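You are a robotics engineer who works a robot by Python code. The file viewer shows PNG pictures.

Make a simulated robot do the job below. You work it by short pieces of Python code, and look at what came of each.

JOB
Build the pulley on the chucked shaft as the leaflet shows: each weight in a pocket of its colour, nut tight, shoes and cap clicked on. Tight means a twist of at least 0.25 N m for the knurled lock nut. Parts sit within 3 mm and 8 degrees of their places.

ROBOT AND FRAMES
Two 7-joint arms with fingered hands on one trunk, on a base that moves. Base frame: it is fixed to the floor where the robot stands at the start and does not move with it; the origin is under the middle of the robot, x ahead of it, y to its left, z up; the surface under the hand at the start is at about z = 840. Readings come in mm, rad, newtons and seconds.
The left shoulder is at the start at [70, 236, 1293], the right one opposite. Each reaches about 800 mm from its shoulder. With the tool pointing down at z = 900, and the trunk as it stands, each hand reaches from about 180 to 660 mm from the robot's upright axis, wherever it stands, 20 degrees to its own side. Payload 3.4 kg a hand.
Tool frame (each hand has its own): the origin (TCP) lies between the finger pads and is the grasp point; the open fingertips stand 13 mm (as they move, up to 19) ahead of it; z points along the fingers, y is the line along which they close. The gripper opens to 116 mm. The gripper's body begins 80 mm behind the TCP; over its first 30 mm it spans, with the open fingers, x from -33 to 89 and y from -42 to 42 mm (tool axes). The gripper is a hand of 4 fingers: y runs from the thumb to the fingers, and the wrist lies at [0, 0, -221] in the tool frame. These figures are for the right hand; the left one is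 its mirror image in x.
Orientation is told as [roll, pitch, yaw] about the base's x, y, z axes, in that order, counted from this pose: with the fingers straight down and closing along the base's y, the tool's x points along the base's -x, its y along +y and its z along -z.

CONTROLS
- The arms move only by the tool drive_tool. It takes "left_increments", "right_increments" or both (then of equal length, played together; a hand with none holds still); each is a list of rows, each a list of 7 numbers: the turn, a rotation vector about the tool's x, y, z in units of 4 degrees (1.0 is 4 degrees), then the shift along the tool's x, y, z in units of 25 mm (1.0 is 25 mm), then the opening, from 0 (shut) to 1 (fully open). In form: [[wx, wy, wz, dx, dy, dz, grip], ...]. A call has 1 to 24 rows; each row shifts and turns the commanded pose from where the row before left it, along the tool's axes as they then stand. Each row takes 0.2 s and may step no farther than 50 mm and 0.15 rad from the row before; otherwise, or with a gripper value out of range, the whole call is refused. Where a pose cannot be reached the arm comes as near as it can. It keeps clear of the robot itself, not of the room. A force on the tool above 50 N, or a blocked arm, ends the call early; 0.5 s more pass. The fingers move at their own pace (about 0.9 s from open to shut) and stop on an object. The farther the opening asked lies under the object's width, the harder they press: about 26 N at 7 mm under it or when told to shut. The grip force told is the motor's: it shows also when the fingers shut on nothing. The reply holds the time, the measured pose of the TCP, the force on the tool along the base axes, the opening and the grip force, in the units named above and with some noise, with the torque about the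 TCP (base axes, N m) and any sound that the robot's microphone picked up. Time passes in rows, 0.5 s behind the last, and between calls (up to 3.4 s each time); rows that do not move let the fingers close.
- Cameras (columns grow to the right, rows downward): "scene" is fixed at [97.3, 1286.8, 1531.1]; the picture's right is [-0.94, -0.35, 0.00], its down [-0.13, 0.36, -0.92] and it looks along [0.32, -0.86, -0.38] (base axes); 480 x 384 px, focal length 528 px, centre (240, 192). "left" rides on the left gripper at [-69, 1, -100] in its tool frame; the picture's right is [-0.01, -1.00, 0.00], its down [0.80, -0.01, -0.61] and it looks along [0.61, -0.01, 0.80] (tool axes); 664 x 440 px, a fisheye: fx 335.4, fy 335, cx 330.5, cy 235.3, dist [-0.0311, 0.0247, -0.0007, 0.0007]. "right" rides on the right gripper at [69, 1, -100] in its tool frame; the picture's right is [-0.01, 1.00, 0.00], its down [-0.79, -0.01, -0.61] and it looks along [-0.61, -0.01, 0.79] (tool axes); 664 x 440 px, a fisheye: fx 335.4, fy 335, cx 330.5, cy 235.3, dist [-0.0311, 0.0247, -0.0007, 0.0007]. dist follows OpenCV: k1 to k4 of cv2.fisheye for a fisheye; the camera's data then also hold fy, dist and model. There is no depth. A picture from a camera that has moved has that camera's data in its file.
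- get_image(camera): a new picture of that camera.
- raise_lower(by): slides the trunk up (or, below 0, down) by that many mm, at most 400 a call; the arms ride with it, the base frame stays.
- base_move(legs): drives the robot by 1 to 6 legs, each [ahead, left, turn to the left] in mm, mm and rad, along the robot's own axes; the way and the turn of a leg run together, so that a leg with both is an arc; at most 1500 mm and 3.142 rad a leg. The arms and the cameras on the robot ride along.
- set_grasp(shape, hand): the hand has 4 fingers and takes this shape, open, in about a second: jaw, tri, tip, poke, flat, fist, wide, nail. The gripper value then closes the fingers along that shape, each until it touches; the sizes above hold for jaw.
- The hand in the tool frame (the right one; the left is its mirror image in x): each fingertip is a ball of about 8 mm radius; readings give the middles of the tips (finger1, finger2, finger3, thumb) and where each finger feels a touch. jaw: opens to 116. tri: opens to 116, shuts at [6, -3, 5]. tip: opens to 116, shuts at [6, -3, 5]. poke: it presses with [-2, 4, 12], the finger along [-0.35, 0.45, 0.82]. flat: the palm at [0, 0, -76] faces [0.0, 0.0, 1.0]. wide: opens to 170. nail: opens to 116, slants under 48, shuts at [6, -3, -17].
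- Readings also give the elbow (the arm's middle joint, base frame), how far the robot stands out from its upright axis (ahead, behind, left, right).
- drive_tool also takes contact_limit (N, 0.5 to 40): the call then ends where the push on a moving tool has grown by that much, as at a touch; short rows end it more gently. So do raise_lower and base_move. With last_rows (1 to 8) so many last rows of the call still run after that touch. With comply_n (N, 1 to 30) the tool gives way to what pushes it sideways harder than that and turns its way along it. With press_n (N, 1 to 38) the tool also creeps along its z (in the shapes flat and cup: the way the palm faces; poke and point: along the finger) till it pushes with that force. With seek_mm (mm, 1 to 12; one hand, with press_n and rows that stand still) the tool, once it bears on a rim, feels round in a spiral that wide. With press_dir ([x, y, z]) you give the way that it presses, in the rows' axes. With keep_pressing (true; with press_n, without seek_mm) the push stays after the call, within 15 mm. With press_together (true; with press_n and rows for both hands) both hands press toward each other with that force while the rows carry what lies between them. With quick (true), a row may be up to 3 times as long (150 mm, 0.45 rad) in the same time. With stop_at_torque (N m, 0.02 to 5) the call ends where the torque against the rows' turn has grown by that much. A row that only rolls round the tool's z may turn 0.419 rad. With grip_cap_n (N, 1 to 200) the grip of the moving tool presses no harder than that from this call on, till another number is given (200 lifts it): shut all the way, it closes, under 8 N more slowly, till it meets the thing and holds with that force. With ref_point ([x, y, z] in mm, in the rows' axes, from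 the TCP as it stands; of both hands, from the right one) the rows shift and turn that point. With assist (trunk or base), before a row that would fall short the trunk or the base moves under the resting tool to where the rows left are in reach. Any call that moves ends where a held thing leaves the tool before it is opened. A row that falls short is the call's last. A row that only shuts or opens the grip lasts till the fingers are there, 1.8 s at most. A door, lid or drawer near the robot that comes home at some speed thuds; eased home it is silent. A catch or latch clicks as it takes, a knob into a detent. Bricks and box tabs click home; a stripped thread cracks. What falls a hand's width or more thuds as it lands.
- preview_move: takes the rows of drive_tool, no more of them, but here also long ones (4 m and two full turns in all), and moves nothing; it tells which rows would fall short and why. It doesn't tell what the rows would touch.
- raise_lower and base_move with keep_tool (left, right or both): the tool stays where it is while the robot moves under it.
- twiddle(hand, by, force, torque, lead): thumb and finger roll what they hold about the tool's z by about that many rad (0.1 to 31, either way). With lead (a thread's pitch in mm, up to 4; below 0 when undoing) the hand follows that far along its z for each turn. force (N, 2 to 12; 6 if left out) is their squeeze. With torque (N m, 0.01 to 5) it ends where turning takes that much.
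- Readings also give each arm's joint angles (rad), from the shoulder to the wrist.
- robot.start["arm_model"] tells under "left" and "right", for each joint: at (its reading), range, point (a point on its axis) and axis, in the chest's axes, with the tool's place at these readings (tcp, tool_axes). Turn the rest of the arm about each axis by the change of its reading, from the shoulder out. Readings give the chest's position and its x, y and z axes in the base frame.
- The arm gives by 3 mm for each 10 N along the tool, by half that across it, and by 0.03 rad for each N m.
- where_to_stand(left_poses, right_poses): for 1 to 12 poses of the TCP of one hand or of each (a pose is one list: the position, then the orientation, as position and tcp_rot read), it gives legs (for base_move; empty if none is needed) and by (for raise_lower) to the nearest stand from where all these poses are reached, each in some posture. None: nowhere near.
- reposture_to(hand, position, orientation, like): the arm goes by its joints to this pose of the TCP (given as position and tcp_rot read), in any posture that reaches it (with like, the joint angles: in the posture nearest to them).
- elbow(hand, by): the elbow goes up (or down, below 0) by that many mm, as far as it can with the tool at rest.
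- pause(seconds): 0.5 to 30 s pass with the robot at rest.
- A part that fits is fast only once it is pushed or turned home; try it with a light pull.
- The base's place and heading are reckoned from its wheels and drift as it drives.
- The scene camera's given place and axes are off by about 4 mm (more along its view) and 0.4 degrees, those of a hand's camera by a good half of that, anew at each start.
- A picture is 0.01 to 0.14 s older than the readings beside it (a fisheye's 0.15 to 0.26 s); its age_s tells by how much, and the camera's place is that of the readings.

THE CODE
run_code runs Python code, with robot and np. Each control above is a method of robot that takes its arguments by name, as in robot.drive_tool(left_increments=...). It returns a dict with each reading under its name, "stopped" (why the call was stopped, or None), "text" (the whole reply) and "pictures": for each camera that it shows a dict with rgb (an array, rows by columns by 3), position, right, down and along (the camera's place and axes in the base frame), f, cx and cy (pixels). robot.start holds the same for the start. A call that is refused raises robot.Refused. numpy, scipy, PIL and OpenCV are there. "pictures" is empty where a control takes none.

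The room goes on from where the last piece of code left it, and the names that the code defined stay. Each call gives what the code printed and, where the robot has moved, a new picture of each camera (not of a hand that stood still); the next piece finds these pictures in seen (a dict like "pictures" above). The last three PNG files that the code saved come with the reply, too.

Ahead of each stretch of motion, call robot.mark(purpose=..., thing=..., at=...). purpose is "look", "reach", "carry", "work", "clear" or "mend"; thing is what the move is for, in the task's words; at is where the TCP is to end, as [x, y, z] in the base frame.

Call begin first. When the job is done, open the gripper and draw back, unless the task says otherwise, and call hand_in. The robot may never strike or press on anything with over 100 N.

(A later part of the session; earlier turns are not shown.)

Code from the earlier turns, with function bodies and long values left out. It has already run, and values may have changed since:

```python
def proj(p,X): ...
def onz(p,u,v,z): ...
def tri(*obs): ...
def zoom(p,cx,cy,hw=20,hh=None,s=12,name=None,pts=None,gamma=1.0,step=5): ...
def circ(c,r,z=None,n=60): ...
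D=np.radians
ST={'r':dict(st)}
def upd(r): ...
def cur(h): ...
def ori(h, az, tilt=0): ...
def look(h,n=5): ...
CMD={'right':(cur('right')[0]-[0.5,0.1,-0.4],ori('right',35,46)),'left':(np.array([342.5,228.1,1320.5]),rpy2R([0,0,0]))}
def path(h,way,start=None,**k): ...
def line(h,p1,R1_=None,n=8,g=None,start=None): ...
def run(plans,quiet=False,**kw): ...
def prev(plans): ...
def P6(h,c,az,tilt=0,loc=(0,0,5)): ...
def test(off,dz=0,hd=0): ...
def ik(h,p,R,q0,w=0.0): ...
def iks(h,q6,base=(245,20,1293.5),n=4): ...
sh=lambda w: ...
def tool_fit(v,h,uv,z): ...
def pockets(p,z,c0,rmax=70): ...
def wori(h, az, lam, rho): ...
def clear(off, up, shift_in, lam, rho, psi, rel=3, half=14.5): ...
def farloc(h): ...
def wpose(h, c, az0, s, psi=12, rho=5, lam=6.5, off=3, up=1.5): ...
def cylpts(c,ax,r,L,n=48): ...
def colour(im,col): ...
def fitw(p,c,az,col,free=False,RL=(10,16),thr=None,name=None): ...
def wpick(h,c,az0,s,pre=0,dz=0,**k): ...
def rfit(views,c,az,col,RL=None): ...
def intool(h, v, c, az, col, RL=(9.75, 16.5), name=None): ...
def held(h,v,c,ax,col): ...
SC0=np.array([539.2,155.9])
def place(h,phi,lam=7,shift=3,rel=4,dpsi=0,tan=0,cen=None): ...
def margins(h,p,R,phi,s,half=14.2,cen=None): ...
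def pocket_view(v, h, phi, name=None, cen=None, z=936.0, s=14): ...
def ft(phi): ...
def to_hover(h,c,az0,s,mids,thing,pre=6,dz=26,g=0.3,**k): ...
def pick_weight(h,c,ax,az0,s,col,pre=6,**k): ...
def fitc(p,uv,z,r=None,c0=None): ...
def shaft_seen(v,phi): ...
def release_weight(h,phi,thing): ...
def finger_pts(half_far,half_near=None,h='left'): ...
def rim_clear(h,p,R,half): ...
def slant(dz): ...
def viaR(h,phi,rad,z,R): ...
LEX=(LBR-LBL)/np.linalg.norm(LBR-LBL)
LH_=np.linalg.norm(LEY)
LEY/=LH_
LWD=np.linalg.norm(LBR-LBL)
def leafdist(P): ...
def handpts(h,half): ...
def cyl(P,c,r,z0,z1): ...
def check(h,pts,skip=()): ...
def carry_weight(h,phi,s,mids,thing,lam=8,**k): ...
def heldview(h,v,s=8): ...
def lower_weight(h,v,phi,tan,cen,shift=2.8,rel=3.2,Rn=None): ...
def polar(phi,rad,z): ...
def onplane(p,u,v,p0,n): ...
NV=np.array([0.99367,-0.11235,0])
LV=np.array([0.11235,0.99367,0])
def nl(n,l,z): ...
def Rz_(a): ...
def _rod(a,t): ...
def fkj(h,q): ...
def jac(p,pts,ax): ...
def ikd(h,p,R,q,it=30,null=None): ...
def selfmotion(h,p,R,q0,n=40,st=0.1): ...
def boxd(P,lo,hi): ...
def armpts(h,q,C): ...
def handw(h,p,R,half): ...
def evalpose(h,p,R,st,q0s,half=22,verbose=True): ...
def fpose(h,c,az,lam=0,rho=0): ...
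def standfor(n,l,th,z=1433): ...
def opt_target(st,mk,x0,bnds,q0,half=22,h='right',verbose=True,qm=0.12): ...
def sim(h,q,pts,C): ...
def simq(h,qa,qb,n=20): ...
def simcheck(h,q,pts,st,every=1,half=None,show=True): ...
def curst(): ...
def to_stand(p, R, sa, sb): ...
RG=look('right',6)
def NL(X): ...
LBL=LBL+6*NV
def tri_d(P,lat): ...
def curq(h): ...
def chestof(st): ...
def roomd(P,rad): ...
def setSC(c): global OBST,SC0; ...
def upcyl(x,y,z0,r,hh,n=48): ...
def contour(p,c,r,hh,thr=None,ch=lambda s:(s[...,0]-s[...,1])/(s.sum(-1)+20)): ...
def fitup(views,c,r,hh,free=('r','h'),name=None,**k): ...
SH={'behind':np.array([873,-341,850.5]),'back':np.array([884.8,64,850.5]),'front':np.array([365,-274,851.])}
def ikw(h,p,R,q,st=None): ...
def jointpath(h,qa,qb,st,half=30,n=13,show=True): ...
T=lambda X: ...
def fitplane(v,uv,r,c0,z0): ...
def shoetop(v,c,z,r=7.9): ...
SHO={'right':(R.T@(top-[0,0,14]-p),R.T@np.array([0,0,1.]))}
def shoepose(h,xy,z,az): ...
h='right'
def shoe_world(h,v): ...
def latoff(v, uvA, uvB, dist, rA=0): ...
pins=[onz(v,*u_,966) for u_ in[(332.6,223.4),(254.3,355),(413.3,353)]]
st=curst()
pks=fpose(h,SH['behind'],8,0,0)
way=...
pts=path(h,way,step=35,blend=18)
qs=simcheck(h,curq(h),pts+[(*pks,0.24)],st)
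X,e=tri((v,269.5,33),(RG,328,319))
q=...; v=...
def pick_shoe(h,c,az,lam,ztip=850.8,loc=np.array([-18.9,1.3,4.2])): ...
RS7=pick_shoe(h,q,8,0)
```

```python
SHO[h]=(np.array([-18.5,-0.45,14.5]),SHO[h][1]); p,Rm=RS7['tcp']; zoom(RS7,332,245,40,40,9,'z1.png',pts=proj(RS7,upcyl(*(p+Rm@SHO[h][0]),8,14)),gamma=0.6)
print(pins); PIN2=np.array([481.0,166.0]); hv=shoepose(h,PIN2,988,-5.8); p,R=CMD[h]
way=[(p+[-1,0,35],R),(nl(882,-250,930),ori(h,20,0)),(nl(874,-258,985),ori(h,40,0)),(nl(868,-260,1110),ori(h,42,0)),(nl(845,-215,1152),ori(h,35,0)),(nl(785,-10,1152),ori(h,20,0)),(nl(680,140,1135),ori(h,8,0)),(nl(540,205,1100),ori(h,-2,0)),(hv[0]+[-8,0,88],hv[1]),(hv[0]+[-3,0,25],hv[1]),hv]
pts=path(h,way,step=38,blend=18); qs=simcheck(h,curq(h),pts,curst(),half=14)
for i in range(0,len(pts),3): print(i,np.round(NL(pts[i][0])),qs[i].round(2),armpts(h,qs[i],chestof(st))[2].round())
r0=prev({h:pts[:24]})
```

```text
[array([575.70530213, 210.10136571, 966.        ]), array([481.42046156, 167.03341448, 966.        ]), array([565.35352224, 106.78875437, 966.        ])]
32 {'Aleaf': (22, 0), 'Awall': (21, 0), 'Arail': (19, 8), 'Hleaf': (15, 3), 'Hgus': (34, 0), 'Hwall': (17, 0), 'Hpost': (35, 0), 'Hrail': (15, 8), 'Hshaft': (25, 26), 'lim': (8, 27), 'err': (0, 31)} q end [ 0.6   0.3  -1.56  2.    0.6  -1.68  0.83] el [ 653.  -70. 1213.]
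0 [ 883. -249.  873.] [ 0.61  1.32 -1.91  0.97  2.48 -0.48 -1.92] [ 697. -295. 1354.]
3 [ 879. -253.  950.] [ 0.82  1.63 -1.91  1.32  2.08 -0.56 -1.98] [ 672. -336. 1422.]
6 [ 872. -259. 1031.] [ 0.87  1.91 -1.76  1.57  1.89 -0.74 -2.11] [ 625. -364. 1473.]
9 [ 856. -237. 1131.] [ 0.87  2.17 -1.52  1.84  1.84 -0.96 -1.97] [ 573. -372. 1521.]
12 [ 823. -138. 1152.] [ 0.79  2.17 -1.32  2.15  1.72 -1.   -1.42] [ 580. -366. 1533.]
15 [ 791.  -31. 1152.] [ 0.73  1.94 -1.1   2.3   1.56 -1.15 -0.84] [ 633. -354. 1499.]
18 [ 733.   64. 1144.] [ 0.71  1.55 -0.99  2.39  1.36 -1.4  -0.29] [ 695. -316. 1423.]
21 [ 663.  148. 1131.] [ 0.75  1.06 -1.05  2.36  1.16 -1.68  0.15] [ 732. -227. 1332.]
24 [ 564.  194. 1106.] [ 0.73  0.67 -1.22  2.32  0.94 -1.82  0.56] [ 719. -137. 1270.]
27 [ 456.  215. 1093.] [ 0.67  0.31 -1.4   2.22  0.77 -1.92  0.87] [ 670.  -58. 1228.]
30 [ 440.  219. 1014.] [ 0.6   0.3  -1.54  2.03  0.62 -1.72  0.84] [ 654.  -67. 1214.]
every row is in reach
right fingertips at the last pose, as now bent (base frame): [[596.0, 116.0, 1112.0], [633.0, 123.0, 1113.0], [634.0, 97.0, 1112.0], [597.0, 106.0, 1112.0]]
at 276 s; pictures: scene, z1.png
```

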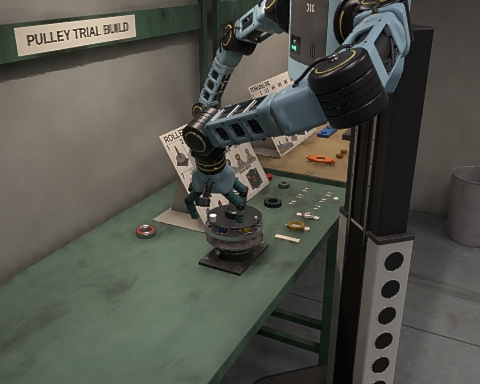

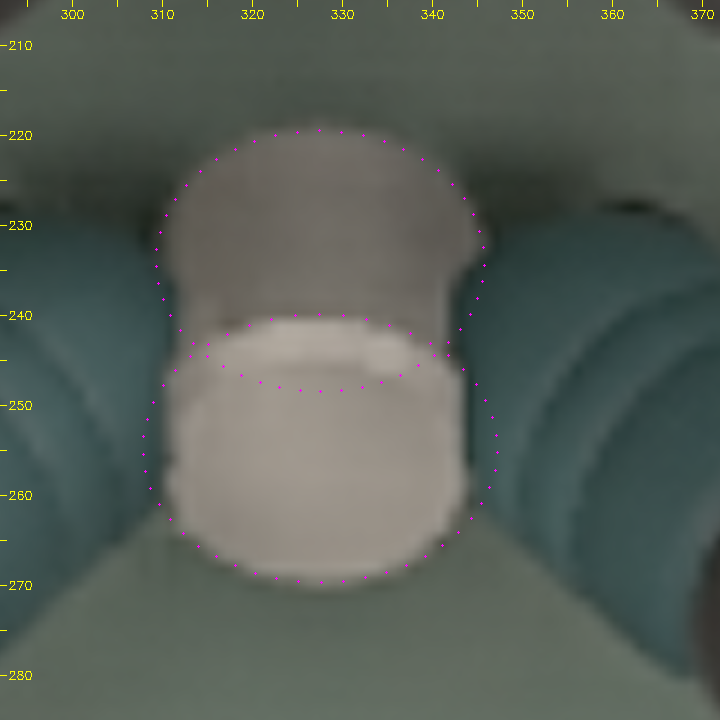

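```python
robot.mark(purpose='carry',thing='white shoe',at=list(shoepose(h,PIN2,957,-5.8)[0]))
r=run({h:pts}); v=look(h,8); vl=look('left',8); RS8=v
sb,sa=shoe_world(h,v); print('shoe',sb.round(2),sa.round(3))
zoom(v,332,225,50,55,8,'z1.png',gamma=0.6,step=10,pts=np.vstack([proj(v,upcyl(*sb,8,14)),proj(v,circ(PIN2,3,965.3,20))])); u=proj(vl,np.array([*PIN2,980.])); zoom(vl,u[0],u[1],40,40,10,'z2.png',gamma=0.6,step=10)
```

```text
right pos [465.5, 170.3, 1003.2] rot [0.005, -0.002, -0.099] F [0.4, 0.2, 0.5] M [-0.01, -0.04, -0.03] w 2.6 gf 15.8
   tips [[19.5, 6.5, 3.8], [-19.2, 12.2, 2.3], [-18.5, -14.2, 4.8], [17.2, -4.6, 4.0]] q [0.784, 0.297, -1.707, 2.011, 0.728, -1.585, 0.962] elbow [676.5, -44.6, 1241.8]
    {'stopped': None, 'clock': 283.8, 'right_touch': [None, [-19.5, 7.0, 3.3], [-19.7, -9.1, 4.1], None], "right joints allow a turn about the tool's z of": [2.967, -4.538], 'robot x, y, heading': [297.1, 21.3, 0.67], 'chest position': [300.1, 22.6, 1435.6]}
   err right [2.9 2.  0.7] [ 0.002 -0.001  0.002]
shoe [483.9  168.09 988.73] [-0.001 -0.002  1.   ]
at 284 s; pictures: scene, right, z1.png, z2.png
```

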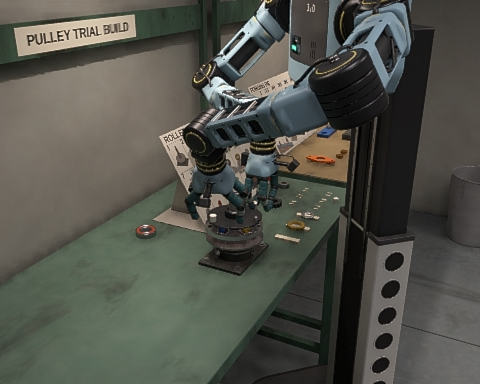

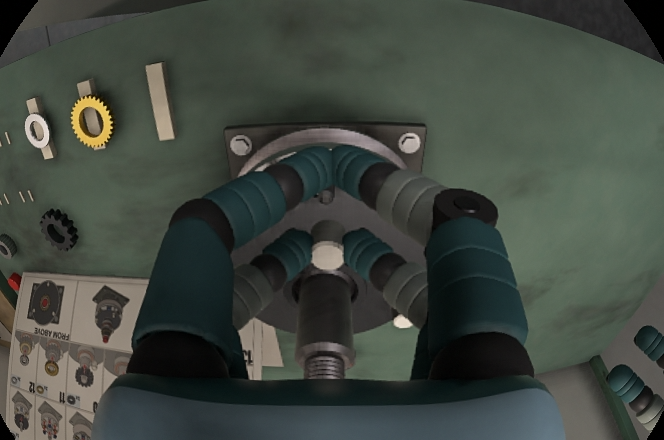

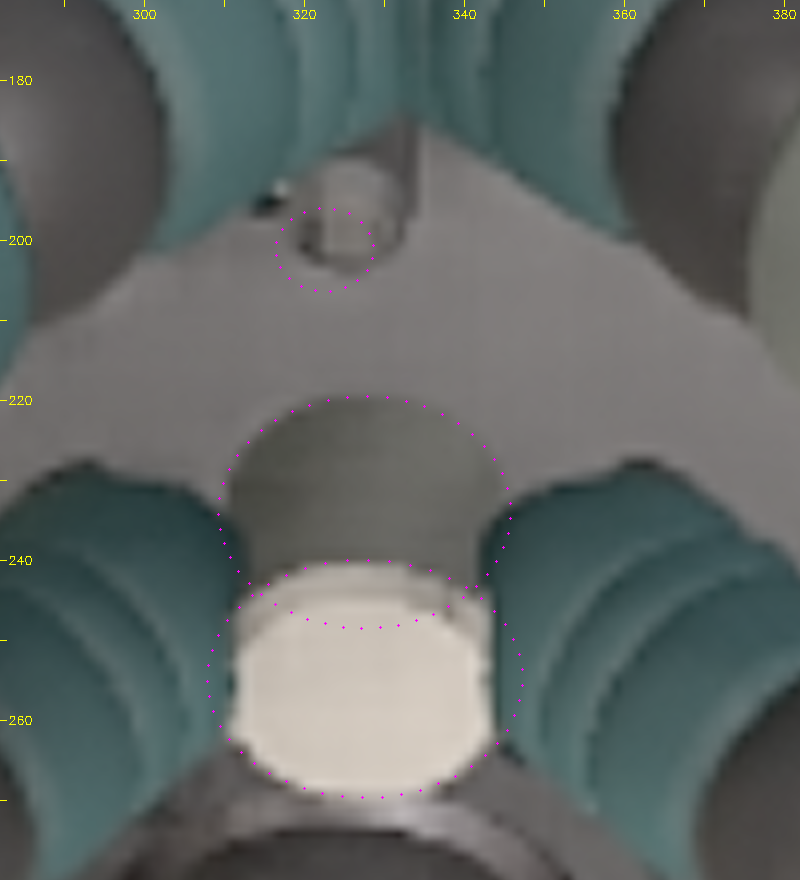

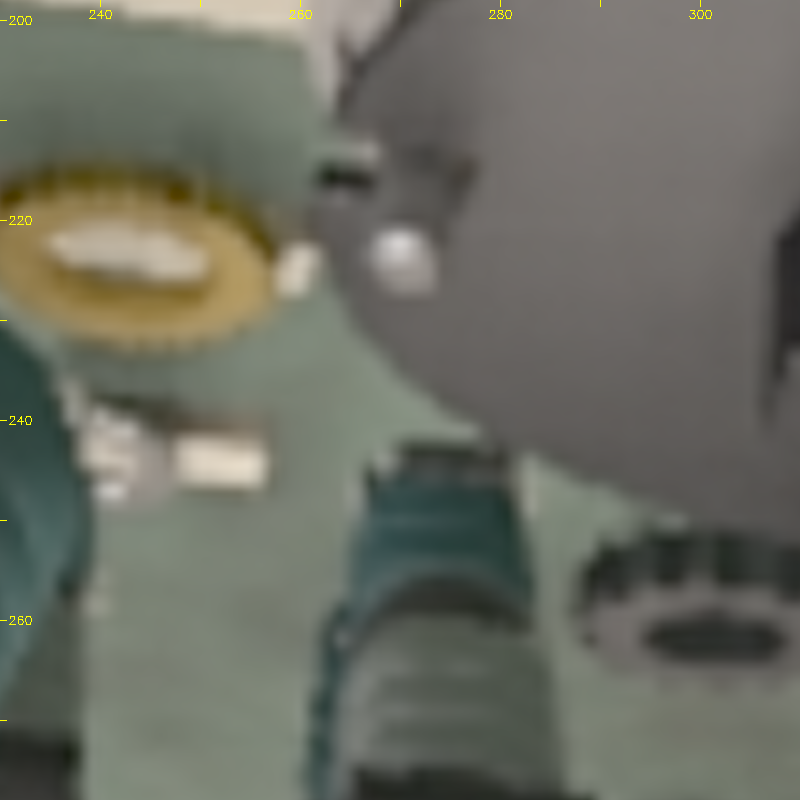

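```python
f,l=ft(174.2)
for z in(964,965.3,967):
    pn=onz(v,325.8,198.7,z); print(z,pn.round(2),'to go inward %.2f left %.2f'%((pn-sb)@f,(pn-sb)@l))
p,R=v['tcp']; tp=[p+R@np.array(t) for t in v['tips']]; print(proj(vl,np.array(tp)).round(1),proj(vl,onz(v,325.8,198.7,965.3)).round(1))
zoom(vl,272,238,22,22,18,'z2.png',gamma=0.5); zoom(v,326,199,14,14,25,'z1.png',gamma=1.0)
```

```text
964 [480.52 167.65 964.  ] to go inward -3.32 left -0.78
965.3 [479.73 167.75 965.3 ] to go inward -4.11 left -0.77
967 [478.71 167.87 967.  ] to go inward -5.15 left -0.75
[[229.6 248.3]
 [275.  253.3]
 [270.3 262. ]
 [231.9 253.5]] [270.7 223. ]
at 284 s; pictures: z2.png, z1.png
```

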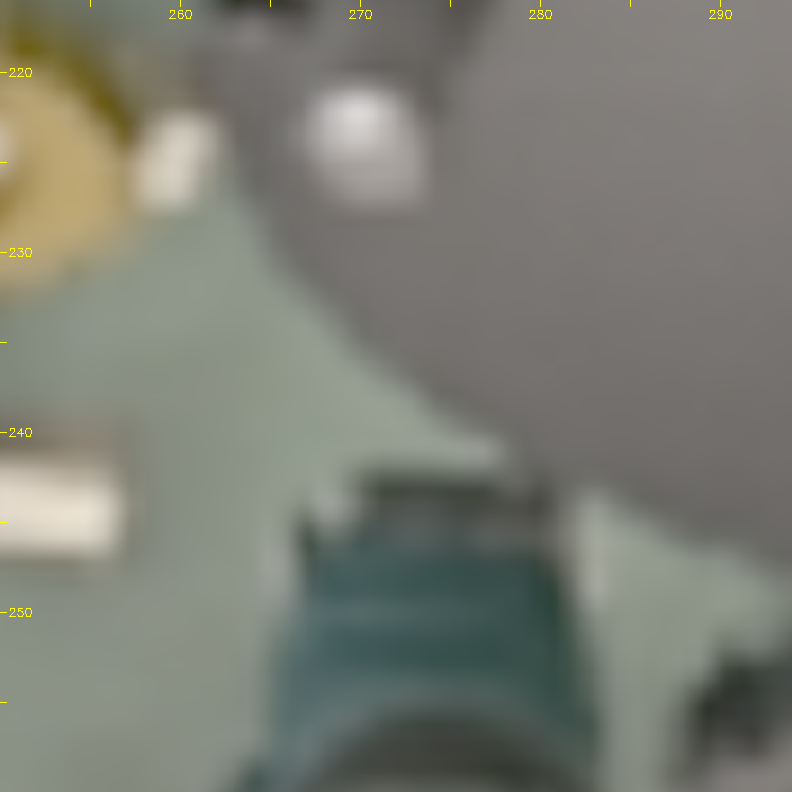

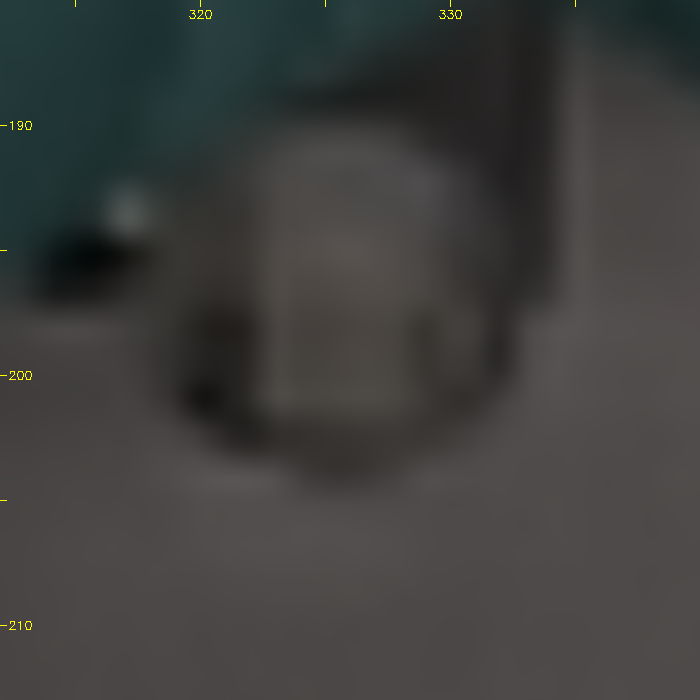

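```python
dist=np.linalg.norm(vl['position'][:2]-PIN2); o,rt=latoff(vl,(274.1,247),(270.4,224),dist); print(o,rt,'inward to go',-o/(rt@f[:2]))
pn=onz(v,325.3,199.3,965.3); di,dl=(pn-sb)@f,(pn-sb)@l; print(di,dl)
di2=(-o-dl*(rt@l[:2]))/(rt@f[:2]); print(di2)
assert abs(di-di2)<1.5
def put_shoe(h,d,drop):
    p,R=CMD[h]; p1=p+d
    pts=line(h,p1+[0,0,-(drop-5.5)],n=3); pts+=line(h,p1+[0,0,-(drop+11)],n=8,start=pts[-1][:2])
    r=run({h:pts},contact_limit=3.5); v=look(h,6); print('shoe',shoe_world(h,v)[0].round(1)); zoom(v,332,230,50,55,8,'z1.png',gamma=0.6,step=10); return r
r=put_shoe(h,(0.35*di+0.65*di2)*f+dl*l,23.4)
vl=look('left',6); u=proj(vl,np.array([*PIN2,970.])); zoom(vl,u[0],u[1],35,35,11,'z2.png',gamma=0.6,step=10)
```

```text
5.256531234227977 [ 0.99996483 -0.00838735] inward to go -5.279267409112308
-3.771588812607707 -1.0142398332984204
-5.18483222197785
right pos [458.7, 169.1, 972.6] rot [0.005, 0.0, -0.099] F [-1.2, -0.5, -1.9] M [-0.02, 0.03, -0.01] w 2.9 gf 16.0
   tips [[19.5, 6.5, 3.8], [-19.2, 12.2, 2.3], [-19.6, -13.0, 3.3], [17.2, -4.6, 4.0]] q [0.757, 0.279, -1.761, 1.923, 0.684, -1.503, 0.955] elbow [671.6, -49.4, 1232.7]
    {'stopped': "stopped in row 11 (right hand): the force on the tool changed by as much as was asked; the commanded pose now lies on the row's line, as far along as the tool got", 'clock': 287.1, 'right_touch': [None, [-19.2, 7.4, 3.5], [-19.3, -7.5, 3.1], None], "right joints allow a turn about the tool's z of": [2.967, -4.538], 'robot x, y, heading': [297.1, 21.3, 0.67], 'chest position': [299.8, 22.5, 1435.5], 'heard': 'snap'}
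   err right [0.8 1.4 0. ] [0.002 0.001 0.002]
shoe [477.1 166.9 958.1]
at 287 s; pictures: scene, right, z1.png, z2.png
```

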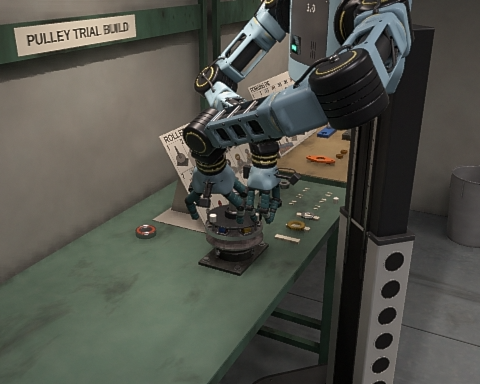

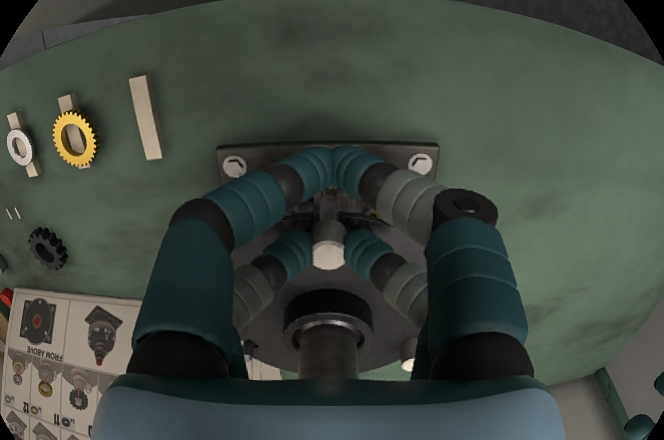

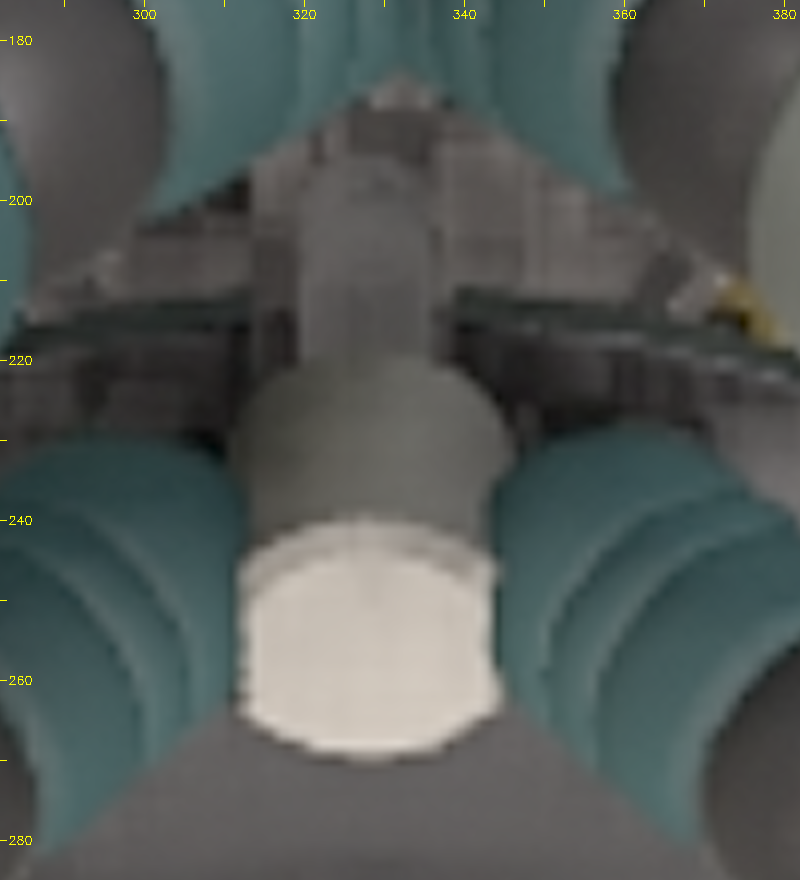

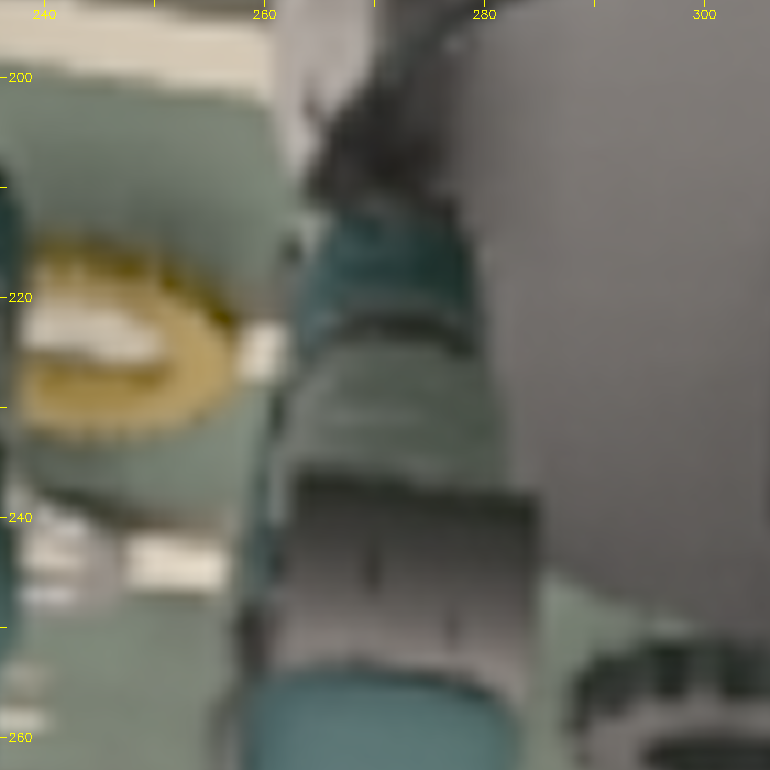

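```python
def pull_release(h,phi,thing):
    f,l=ft(phi); p,R=CMD[h]
    robot.mark(purpose='work',thing=thing,at=list(p+[0,0,1]))
    r=run({h:[(p+[0,0,1.1],R,0.0)]*3},quiet=True); print('pull',r[h+'_mean force'],r.get('heard'))
    if r[h+'_mean force'][2]>-2: print('not holding?'); return False
    robot.mark(purpose='clear',thing=thing,at=list(p+[0,0,45])); p1=p+[0,0,-0.3]
    r=run({h:[(p1,R,0.0),(p1,R,0.2),(p1+[0,0,20],R,0.24),(p1-10*f+[0,0,45],R,0.24)]}); return True
pull_release(h,174.2,'white shoe')
RS9=look(h,8); vl=look('left',8); zoom(vl,332,205,80,40,6,'z2.png',gamma=0.6,step=10)
st=curst()
for az in(20,60,100):
    pkf=fpose(h,(365,-274,850.8),az,3)
    way=[(np.array([445,60,1030.]),ori(h,0.7*-6+0.3*az,0),0.24),(np.array([410,-120,990.]),ori(h,0.3*-6+0.7*az,0),0.24),(pkf[0]+[0,0,80],pkf[1],0.24),(*pkf,0.24)]
    pts=path(h,way,step=35,blend=25); qs=simcheck(h,curq(h),pts,st); prev({h:path(h,way,step=48,blend=25)[:24]})
```

```text
pull [-0.37, 0.2, -2.6] None
right pos [448.3, 170.7, 1018.6] rot [0.005, -0.002, -0.101] F [-1.1, 0.3, -0.8] M [-0.01, 0.02, -0.02] w 28.3 gf 0.0
   tips [[18.9, 22.5, 4.3], [-18.8, 22.1, 4.3], [-18.9, -21.9, 4.6], [17.8, -21.3, 4.2]] q [0.785, 0.258, -1.705, 2.042, 0.737, -1.635, 1.007] elbow [676.2, -38.9, 1237.3]
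    {'stopped': None, 'clock': 289.9, "right joints allow a turn about the tool's z of": [2.967, -4.538], 'robot x, y, heading': [297.1, 21.3, 0.67], 'chest position': [299.8, 22.8, 1435.6]}
   err right [0.4 1.9 1.3] [ 0.002 -0.001  0.   ]
18 {'lim': (0, 6), 'err': (-7, 6)} q end [ 0.16  0.79 -2.48  1.74 -0.51 -1.08  1.23] el [ 622. -257. 1230.]
right hand would fall short: row 3, 4, 5, 6, 7, 8, 9, 10, 11 (row 3: the arm would meet the robot's body; short by 20.0 mm and 0.017 rad; another posture of the arm reaches the last pose; with assist the robot looks for a place from which the rows are in reach)
right fingertips at the last pose, as now bent (base frame): [[324.0, -265.0, 852.0], [360.0, -252.0, 850.0], [375.0, -294.0, 849.0], [340.0, -305.0, 852.0]]
18 {'lim': (0, 6), 'err': (-8, 6)} q end [ 0.16  0.8  -2.49  1.74 -0.49 -1.09  0.53] el [ 623. -259. 1232.]
right hand would fall short: row 3, 4, 5, 6, 7, 8, 9, 10, 11 (row 3: the arm would meet the robot's body; short by 10.0 mm and 0.035 rad; another posture of the arm reaches the last pose; with assist the robot looks for a place from which the rows are in reach)
right fingertips at the last pose, as now bent (base frame): [[329.0, -295.0, 852.0], [348.0, -262.0, 850.0], [386.0, -284.0, 849.0], [367.0, -315.0, 852.0]]
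20 {'lim': (0, 7), 'err': (-10, 8)} q end [ 0.17  0.82 -2.49  1.75 -0.49 -1.12 -0.18] el [ 627. -260. 1235.]
right hand would fall short: row 5, 6, 7, 8, 9, 10, 11, 12, 13, 14, 15 (row 5: the arm would meet the robot's body; short by 23.0 mm and 0.105 rad; another posture of the arm reaches the last pose; with assist the robot looks for a place from which the rows are in reach)
right fingertips at the last pose, as now bent (base frame): [[352.0, -314.0, 852.0], [346.0, -277.0, 850.0], [389.0, -269.0, 850.0], [394.0, -306.0, 853.0]]
at 290 s; pictures: scene, right, z2.png
```

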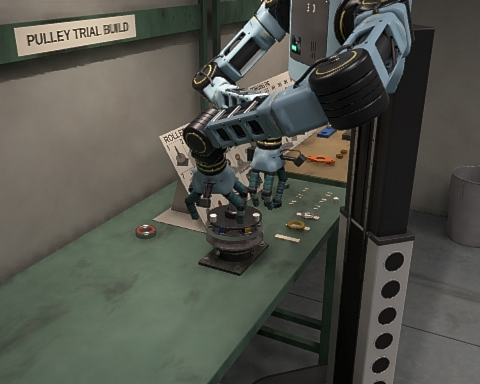

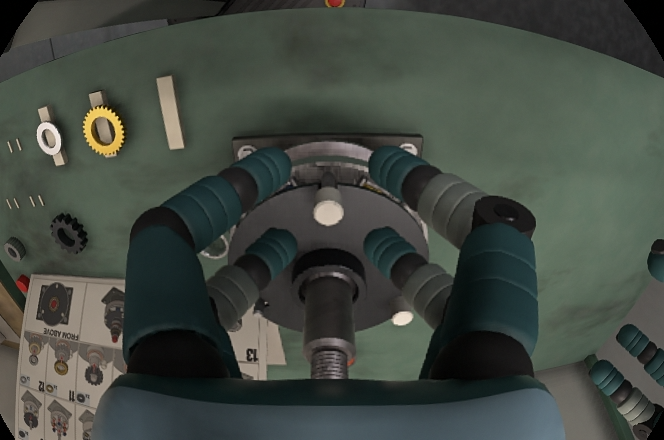

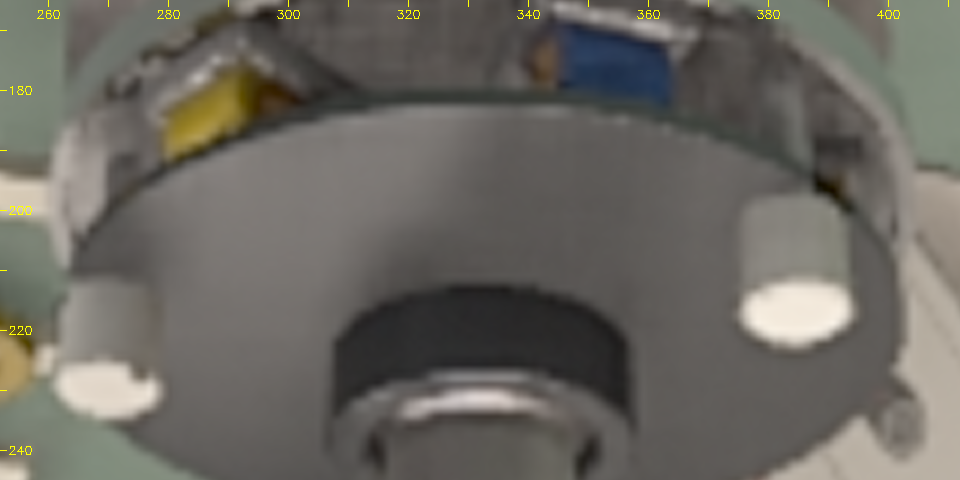

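```python
for az in(60,100):
  for mid in([(455,85,1005),(490,-10,935),(470,-150,915)],[(470,75,1005),(530,-30,950),(500,-200,930)]):
    pkf=fpose(h,(365,-274,850.8),az,3)
    way=[(np.array(m,float),ori(h,-6+(az+6)*t,0),0.24) for m,t in zip(mid,(0.15,0.45,0.75))]+[(pkf[0]+[0,0,60],pkf[1],0.24),(*pkf,0.24)]
    pts=path(h,way,step=35,blend=25); print(az,mid); qs=simcheck(h,curq(h),pts,st); prev({h:pts[:24]})
```

```text
60 [(455, 85, 1005), (490, -10, 935), (470, -150, 915)]
19 {'lim': (0, 11), 'err': (-1, 11)} q end [ 0.17  0.79 -2.5   1.74 -0.48 -1.1   0.54] el [ 624. -256. 1231.]
every row is in reach
right fingertips at the last pose, as now bent (base frame): [[329.0, -295.0, 852.0], [348.0, -262.0, 850.0], [386.0, -284.0, 849.0], [367.0, -315.0, 852.0]]
60 [(470, 75, 1005), (530, -30, 950), (500, -200, 930)]
20 {'Hshaft': (36, 1), 'lim': (0, 13), 'err': (-1, 13)} q end [ 0.17  0.8  -2.49  1.74 -0.49 -1.09  0.53] el [ 624. -258. 1231.]
every row is in reach
right fingertips at the last pose, as now bent (base frame): [[330.0, -295.0, 853.0], [349.0, -262.0, 851.0], [387.0, -284.0, 850.0], [367.0, -315.0, 853.0]]
100 [(455, 85, 1005), (490, -10, 935), (470, -150, 915)]
20 {'lim': (0, 10), 'err': (-1, 10)} q end [ 0.18  0.81 -2.5   1.75 -0.48 -1.12 -0.17] el [ 627. -258. 1233.]
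every row is in reach
right fingertips at the last pose, as now bent (base frame): [[353.0, -314.0, 852.0], [346.0, -277.0, 850.0], [389.0, -269.0, 850.0], [395.0, -306.0, 853.0]]
100 [(470, 75, 1005), (530, -30, 950), (500, -200, 930)]
20 {'Hshaft': (38, 1), 'lim': (0, 10), 'err': (-1, 10)} q end [ 0.18  0.81 -2.5   1.75 -0.48 -1.12 -0.17] el [ 627. -259. 1234.]
every row is in reach
right fingertips at the last pose, as now bent (base frame): [[352.0, -314.0, 852.0], [345.0, -277.0, 850.0], [389.0, -269.0, 850.0], [394.0, -306.0, 853.0]]
at 290 s; pictures: scene
```

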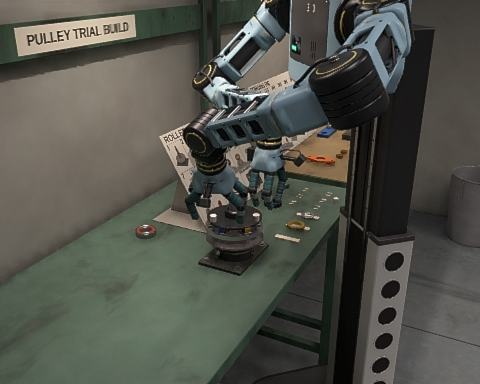

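```python
OBST=[('shaft',SC0,10,900,1058),('shaft2',SC0,15,900,1021),('sheaves',SC0,73,886,958),('hub',SC0,25,950,973)]+[('shoe',polar(a,59.7,0)[:2],8,955,972) for a in(54.2,174.2,294.2)]
pkf=fpose(h,(364,-274,850.8),100,5)
way=[(np.array(m,float),ori(h,-6+106*t,0),0.24) for m,t in zip([(450,85,1008),(485,-15,940),(465,-150,920)],(0.15,0.45,0.75))]+[(pkf[0]+[8,4,62],pkf[1],0.24),(pkf[0]+[0,0,32],pkf[1],0.24)]
pts=path(h,way,step=35,blend=25); check(h,pts)
robot.mark(purpose='reach',thing='white shoe',at=list(pkf[0]))
r=run({h:pts}); v=look(h,8); RS10=v; q=shoetop(v,(364,-274),854); q=fitup([v],(*q[:2],840),8,14,free=(),name='z1.png'); fitup([v],(*q[:2],840),8,14,free=('z',))
```

```text
clear 19 {'shaft': (53.1, 1), 'shaft2': (48.2, 0), 'sheaves': (31.2, 3), 'hub': (51.5, 1), 'shoe': (30.9, 0), 'leaflet': (148.0, 10), 'table': (33.5, 18)}
right pos [369.7, -291.4, 889.1] rot [-0.004, 0.087, 1.743] F [-0.3, 0.5, -0.1] M [0.04, 0.01, 0.0] w 28.3 gf 0.0
   tips [[18.9, 22.5, 4.3], [-18.8, 22.1, 4.3], [-18.9, -21.9, 4.6], [17.8, -21.3, 4.2]] q [-0.098, 1.037, -2.114, 1.89, -0.56, -1.101, -0.445] elbow [614.6, -316.1, 1276.4]
    {'stopped': None, 'clock': 294.6, "right joints allow a turn about the tool's z of": [3.84, -2.793], 'robot x, y, heading': [297.1, 21.3, 0.67], 'chest position': [300.9, 19.4, 1435.0]}
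   err right [2.5 0.9 0.2] [ 0.001 -0.004 -0.002]
top 854 [ 362.18 -272.29    7.9 ] 0.07
cyl [ 362.22 -272.2   840.      8.     14.  ] res 0.36
cyl [ 362.55 -273.83  842.89    8.     14.  ] res 0.16
at 295 s; pictures: scene, right, z1.png
```

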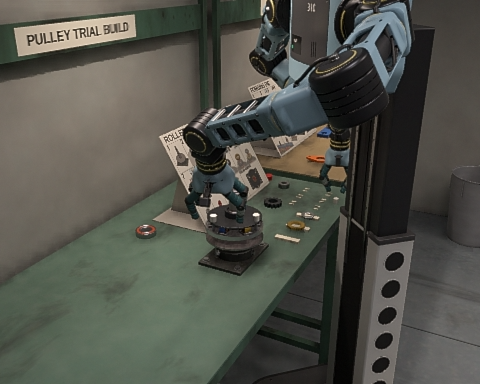

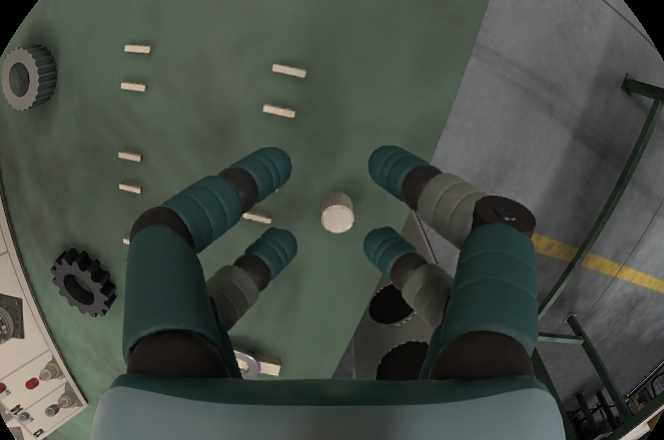

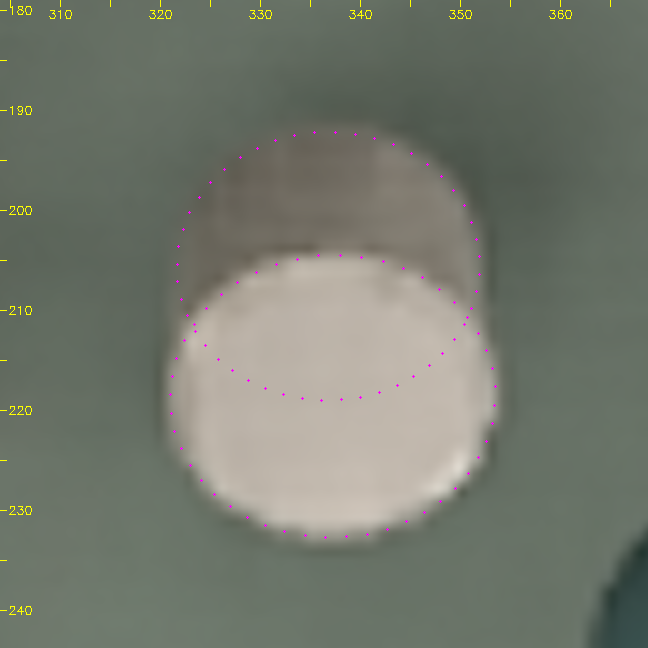

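```python
def pick_shoe(h,c,az,lam,zt=840,loc=np.array([-18.7,0.6,4.2])):
    ztip=zt+10.8; R=wori(h,az,lam,0); e=cur(h)[0]-CMD[h][0]; a=np.array([*c[:2],ztip])-R@loc-e*[0.8,0.8,0.6]
    r=run({h:line(h,a+[0,0,10],R,n=2,g=0.2)+[(a+[0,0,5],R,0.2),(a,R,0.2)]},contact_limit=3,quiet=True); print(r['stopped'],r.get(h+'_touch'))
    v=look(h,8); z2=fitup([v],(*c[:2],zt),8,14,free=('z',))[2]; zt=np.clip((zt+z2)/2,zt-1.5,zt+1.5); ztip=zt+10.6
    q=fitup([v],(*c[:2],zt),8,14,free=()); p,Rm=v['tcp']; d=np.array([*q[:2],ztip])-(p+Rm@loc); print('to go',d.round(2))
    if np.linalg.norm(d)>5: raise Exception('off')
    if r.get(h+'_touch') and any(t is not None for t in r[h+'_touch']): d[2]=max(d[2],0.5)
    p,R=CMD[h]; r=run({h:[(p+d,R,0.16),(p+d,R,0.0),(p+d,R,0.0)]},grip_cap_n=16)
    v2=look(h,8); p,Rm=v2['tcp']; b=Rm.T@(np.array([*q[:2],zt])-p); SHO[h]=(b,Rm.T@np.array([0,0,1.])); print(SHO[h])
    P=proj(v2,upcyl(*(p+Rm@b),8,14)); zoom(v2,332,245,40,40,9,'z1.png',pts=P,gamma=0.6); return v2
RS11=pick_shoe(h,(362.4,-273.3),100,5,zt=842)
```

```text
None None
cyl [ 363.44 -273.76  839.51    8.     14.  ] res 0.24
cyl [ 363.55 -274.53  840.75    8.     14.  ] res 0.29
to go [ 0.16 -2.42 -0.84]
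right pos [367.2, -293.5, 855.9] rot [-0.004, 0.087, 1.743] F [0.2, -0.7, 0.1] M [0.01, -0.01, -0.05] w 3.1 gf 15.9
   tips [[19.3, 6.4, 4.1], [-19.1, 12.2, 3.4], [-19.4, -12.2, 2.7], [17.8, -4.1, 3.4]] q [-0.11, 0.955, -2.084, 1.752, -0.536, -1.044, -0.417] elbow [602.8, -307.2, 1260.8]
    {'stopped': None, 'clock': 298.5, 'left_mean force': [-0.09, -0.03, -0.01], 'right_mean force': [0.0, 0.07, -0.04], 'right_touch': [None, [-19.5, 6.6, 3.1], [-20.4, -6.9, 2.3], None], "right joints allow a turn about the tool's z of": [4.014, -2.793], 'robot x, y, heading': [297.1, 21.3, 0.67], 'chest position': [300.9, 19.5, 1435.0]}
   err right [ 2.9  0.8 -1.8] [ 0.001 -0.004 -0.002]
(array([-20.55831433,   0.39816213,  13.40986292]), array([ 0.08689029, -0.00398486, -0.99620992]))
at 299 s; pictures: scene, right, z1.png
```

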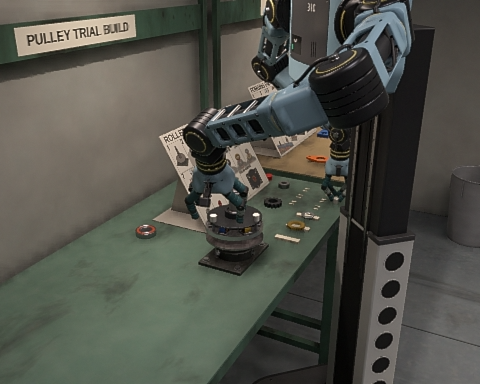

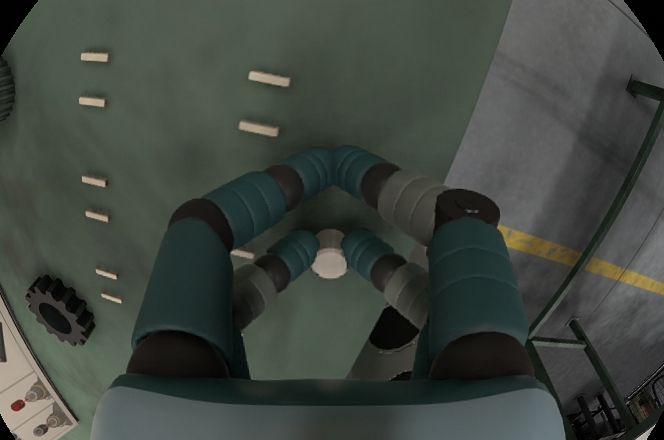

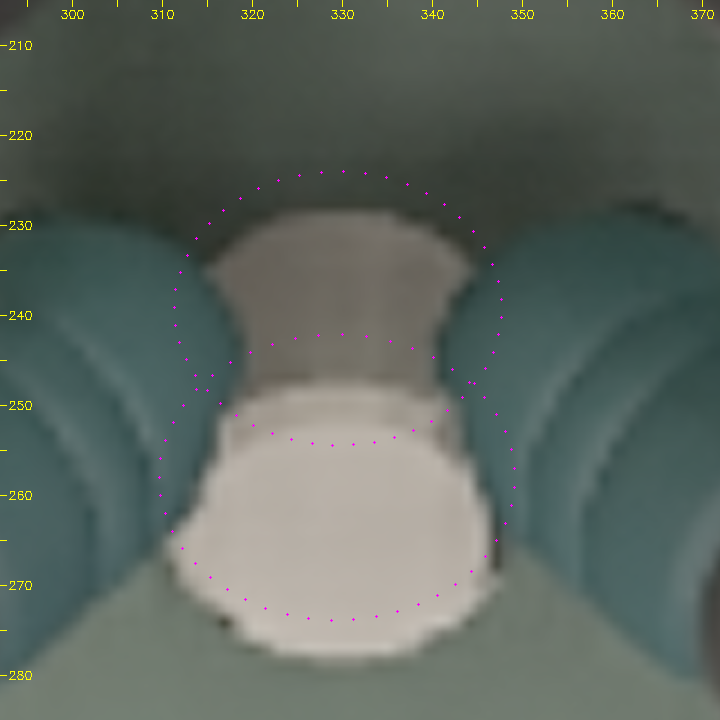

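```python
v=look(h,8); p,Rm=v['tcp']
b,a=SHO[h]; b2=b+[-2.6,0,0]
zoom(v,332,245,40,40,9,'z1.png',pts=proj(v,upcyl(*(p+Rm@b2),8,14)),gamma=0.6)
def rowedge(v,col,r0,r1):
    s=v['f32'][r0:r1+1,col-3:col+4].mean((1,2)); g=abs(np.diff(s)); i=g.argmax(); w=g[max(i-1,0):i+2]; return r0+0.5+(np.arange(max(i-1,0),max(i-1,0)+len(w))*w).sum()/w.sum()
for w_ in(RS11,v): print([round(rowedge(w_,330,*x),2) for x in((222,234),(243,250),(272,284))])
print(ST['r']['right_fingertips'])
```

```text
[np.float64(228.63), np.float64(247.75), np.float64(277.79)]
[np.float64(228.61), np.float64(247.76), np.float64(277.79)]
[[19.3, 6.4, 4.1], [-19.1, 12.2, 3.4], [-19.4, -12.2, 2.7], [17.8, -4.1, 3.4]]
at 299 s; pictures: z1.png
```

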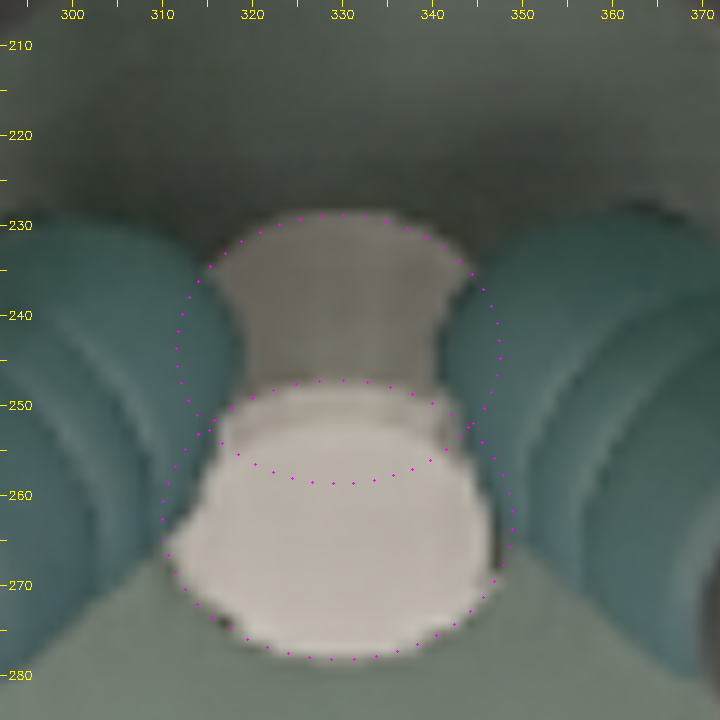

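```python
p,R=CMD[h]; fw=np.array([np.cos(D(100)),np.sin(D(100)),0]); p1=p+3.2*fw+[0,0,0.3]
robot.mark(purpose='mend',thing='white shoe',at=list(p1))
r=run({h:[(p,R,0.14),(p1,R,0.14),(p1,R,0.14),(p1,R,0.0),(p1,R,0.0)]},grip_cap_n=14)
v=look(h,8); RS12=v; rows=[round(rowedge(v,330,*x),2) for x in((216,232),(236,249),(266,282))]; print(rows)
p,Rm=v['tcp']; b3=b+[0.6,0,0.3]
zoom(v,332,245,40,40,9,'z1.png',pts=proj(v,upcyl(*(p+Rm@b3),8,14)),gamma=0.6)
```

```text
right pos [366.2, -289.4, 857.7] rot [-0.004, 0.087, 1.743] F [-1.1, 0.4, 0.7] M [-0.01, 0.02, 0.01] w 4.3 gf 14.0
   tips [[18.6, 5.0, 4.1], [-18.6, 11.3, 4.4], [-19.6, -12.1, 4.1], [18.0, -5.9, 2.8]] q [-0.108, 0.949, -2.082, 1.758, -0.527, -1.047, -0.424] elbow [600.9, -305.8, 1258.1]
    {'stopped': None, 'clock': 301.3, 'left_mean force': [0.02, -0.17, 0.25], 'right_mean force': [0.11, 0.08, 0.06], 'right_touch': [None, [-20.2, 6.9, 3.3], [-19.3, -6.2, 4.1], None], "right joints allow a turn about the tool's z of": [4.014, -2.793], 'robot x, y, heading': [297.1, 21.3, 0.67], 'chest position': [300.9, 19.5, 1435.0]}
   err right [ 2.4  1.7 -0.3] [ 0.001 -0.004 -0.002]
[np.float64(224.19), np.float64(243.55), np.float64(274.49)]
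at 301 s; pictures: scene, right, z1.png
```

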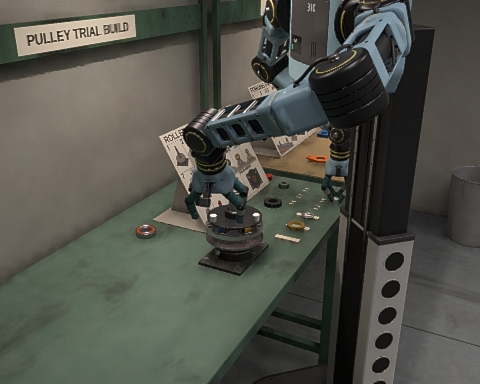

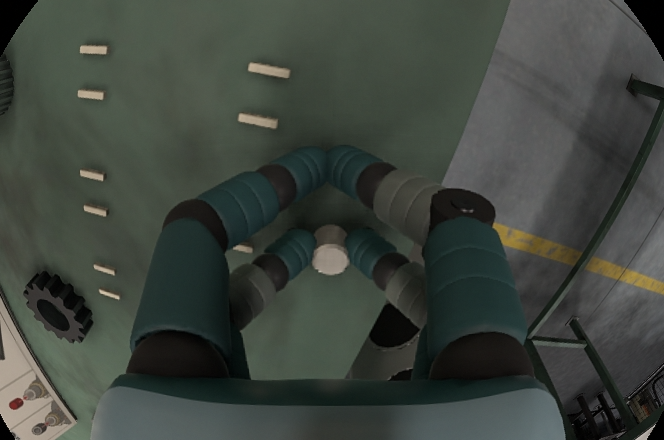

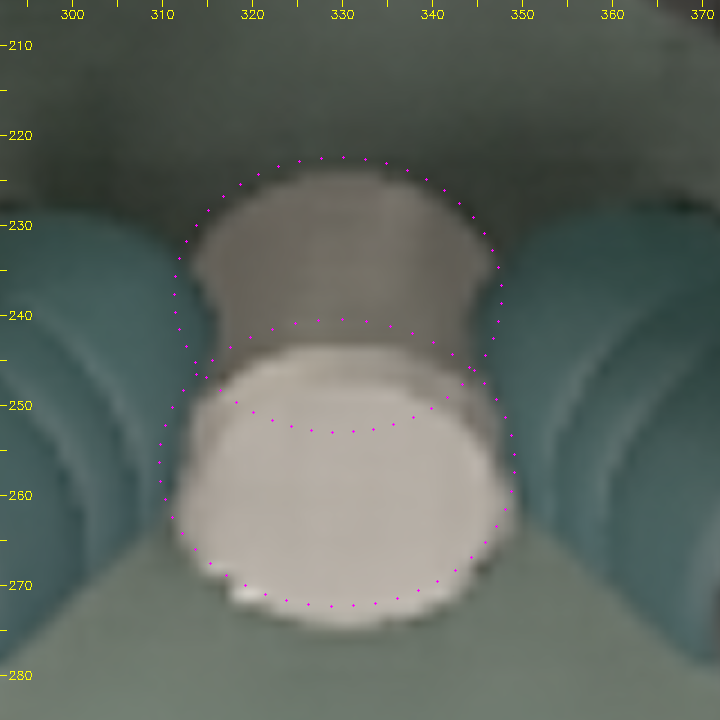

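```python
SHO[h]=(b+[-0.5,0.15,0.2],a); PIN3=np.array([563.8,105.3]); hv=shoepose(h,PIN3,986,114.2); p,R=CMD[h]
way=[(p+[0,0,40],R),(np.array([470,-170,925.]),ori(h,104,-5)),(np.array([565,-20,975.]),ori(h,110,-5)),(hv[0]+[5,-12,18],hv[1]),hv]
pts=path(h,way,step=35,blend=20); check(h,pts); simcheck(h,curq(h),pts,curst(),half=14); r0=prev({h:pts})
assert 'every row' in r0['text']
robot.mark(purpose='carry',thing='white shoe',at=list(shoepose(h,PIN3,957,114.2)[0]))
r=run({h:pts}); v=look(h,8); vl=look('left',8); RS13=v
sb,sa=shoe_world(h,v); print('shoe',sb.round(2),sa.round(3))
zoom(v,332,235,50,55,8,'z1.png',gamma=0.6,step=10,pts=np.vstack([proj(v,upcyl(*sb,8,14)),proj(v,circ(PIN3,3,966.3,20))])); u=proj(vl,np.array([*PIN3,980.])); zoom(vl,u[0],u[1],40,40,10,'z2.png',gamma=0.6,step=10)
```

```text
clear 17 {'shaft': (35.5, 16), 'shaft2': (38.7, 16), 'sheaves': (28.9, 16), 'hub': (34.8, 16), 'shoe': (15.4, 16), 'leaflet': (106.7, 11), 'table': (20.8, 0)}
17 {'Hshaft': (36, 16), 'lim': (13, 10), 'err': (-1, 16)} q end [ 0.75  0.73 -1.6   2.19  0.75 -1.56 -1.39] el [ 719. -153. 1272.]
every row is in reach
right fingertips at the last pose, as now bent (base frame): [[578.0, 69.0, 1000.0], [556.0, 100.0, 997.0], [578.0, 110.0, 997.0], [587.0, 74.0, 1001.0]]
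right pos [574.0, 88.7, 1000.8] rot [-0.01, 0.089, 1.995] F [0.2, 0.6, -0.3] M [-0.01, 0.02, 0.0] w 0.0 gf 3.0
   tips [[19.0, 7.3, 6.0], [-19.1, 8.0, 5.8], [-19.3, -8.1, 4.8], [19.0, -5.9, 4.5]] q [0.766, 0.73, -1.611, 2.194, 0.749, -1.562, -1.375] elbow [721.2, -153.9, 1275.1]
    {'stopped': None, 'clock': 305.4, "right joints allow a turn about the tool's z of": [5.585, -2.094], 'robot x, y, heading': [297.1, 21.3, 0.67], 'chest position': [301.7, 21.6, 1434.4], 'heard': 'thud'}
   err right [ 1.6  1.3 -0.6] [ 0.001 -0.006  0.002]
shoe [565.49 106.54 985.37] [-0.006 -0.001  1.   ]
at 305 s; pictures: scene, right, z1.png, z2.png
```

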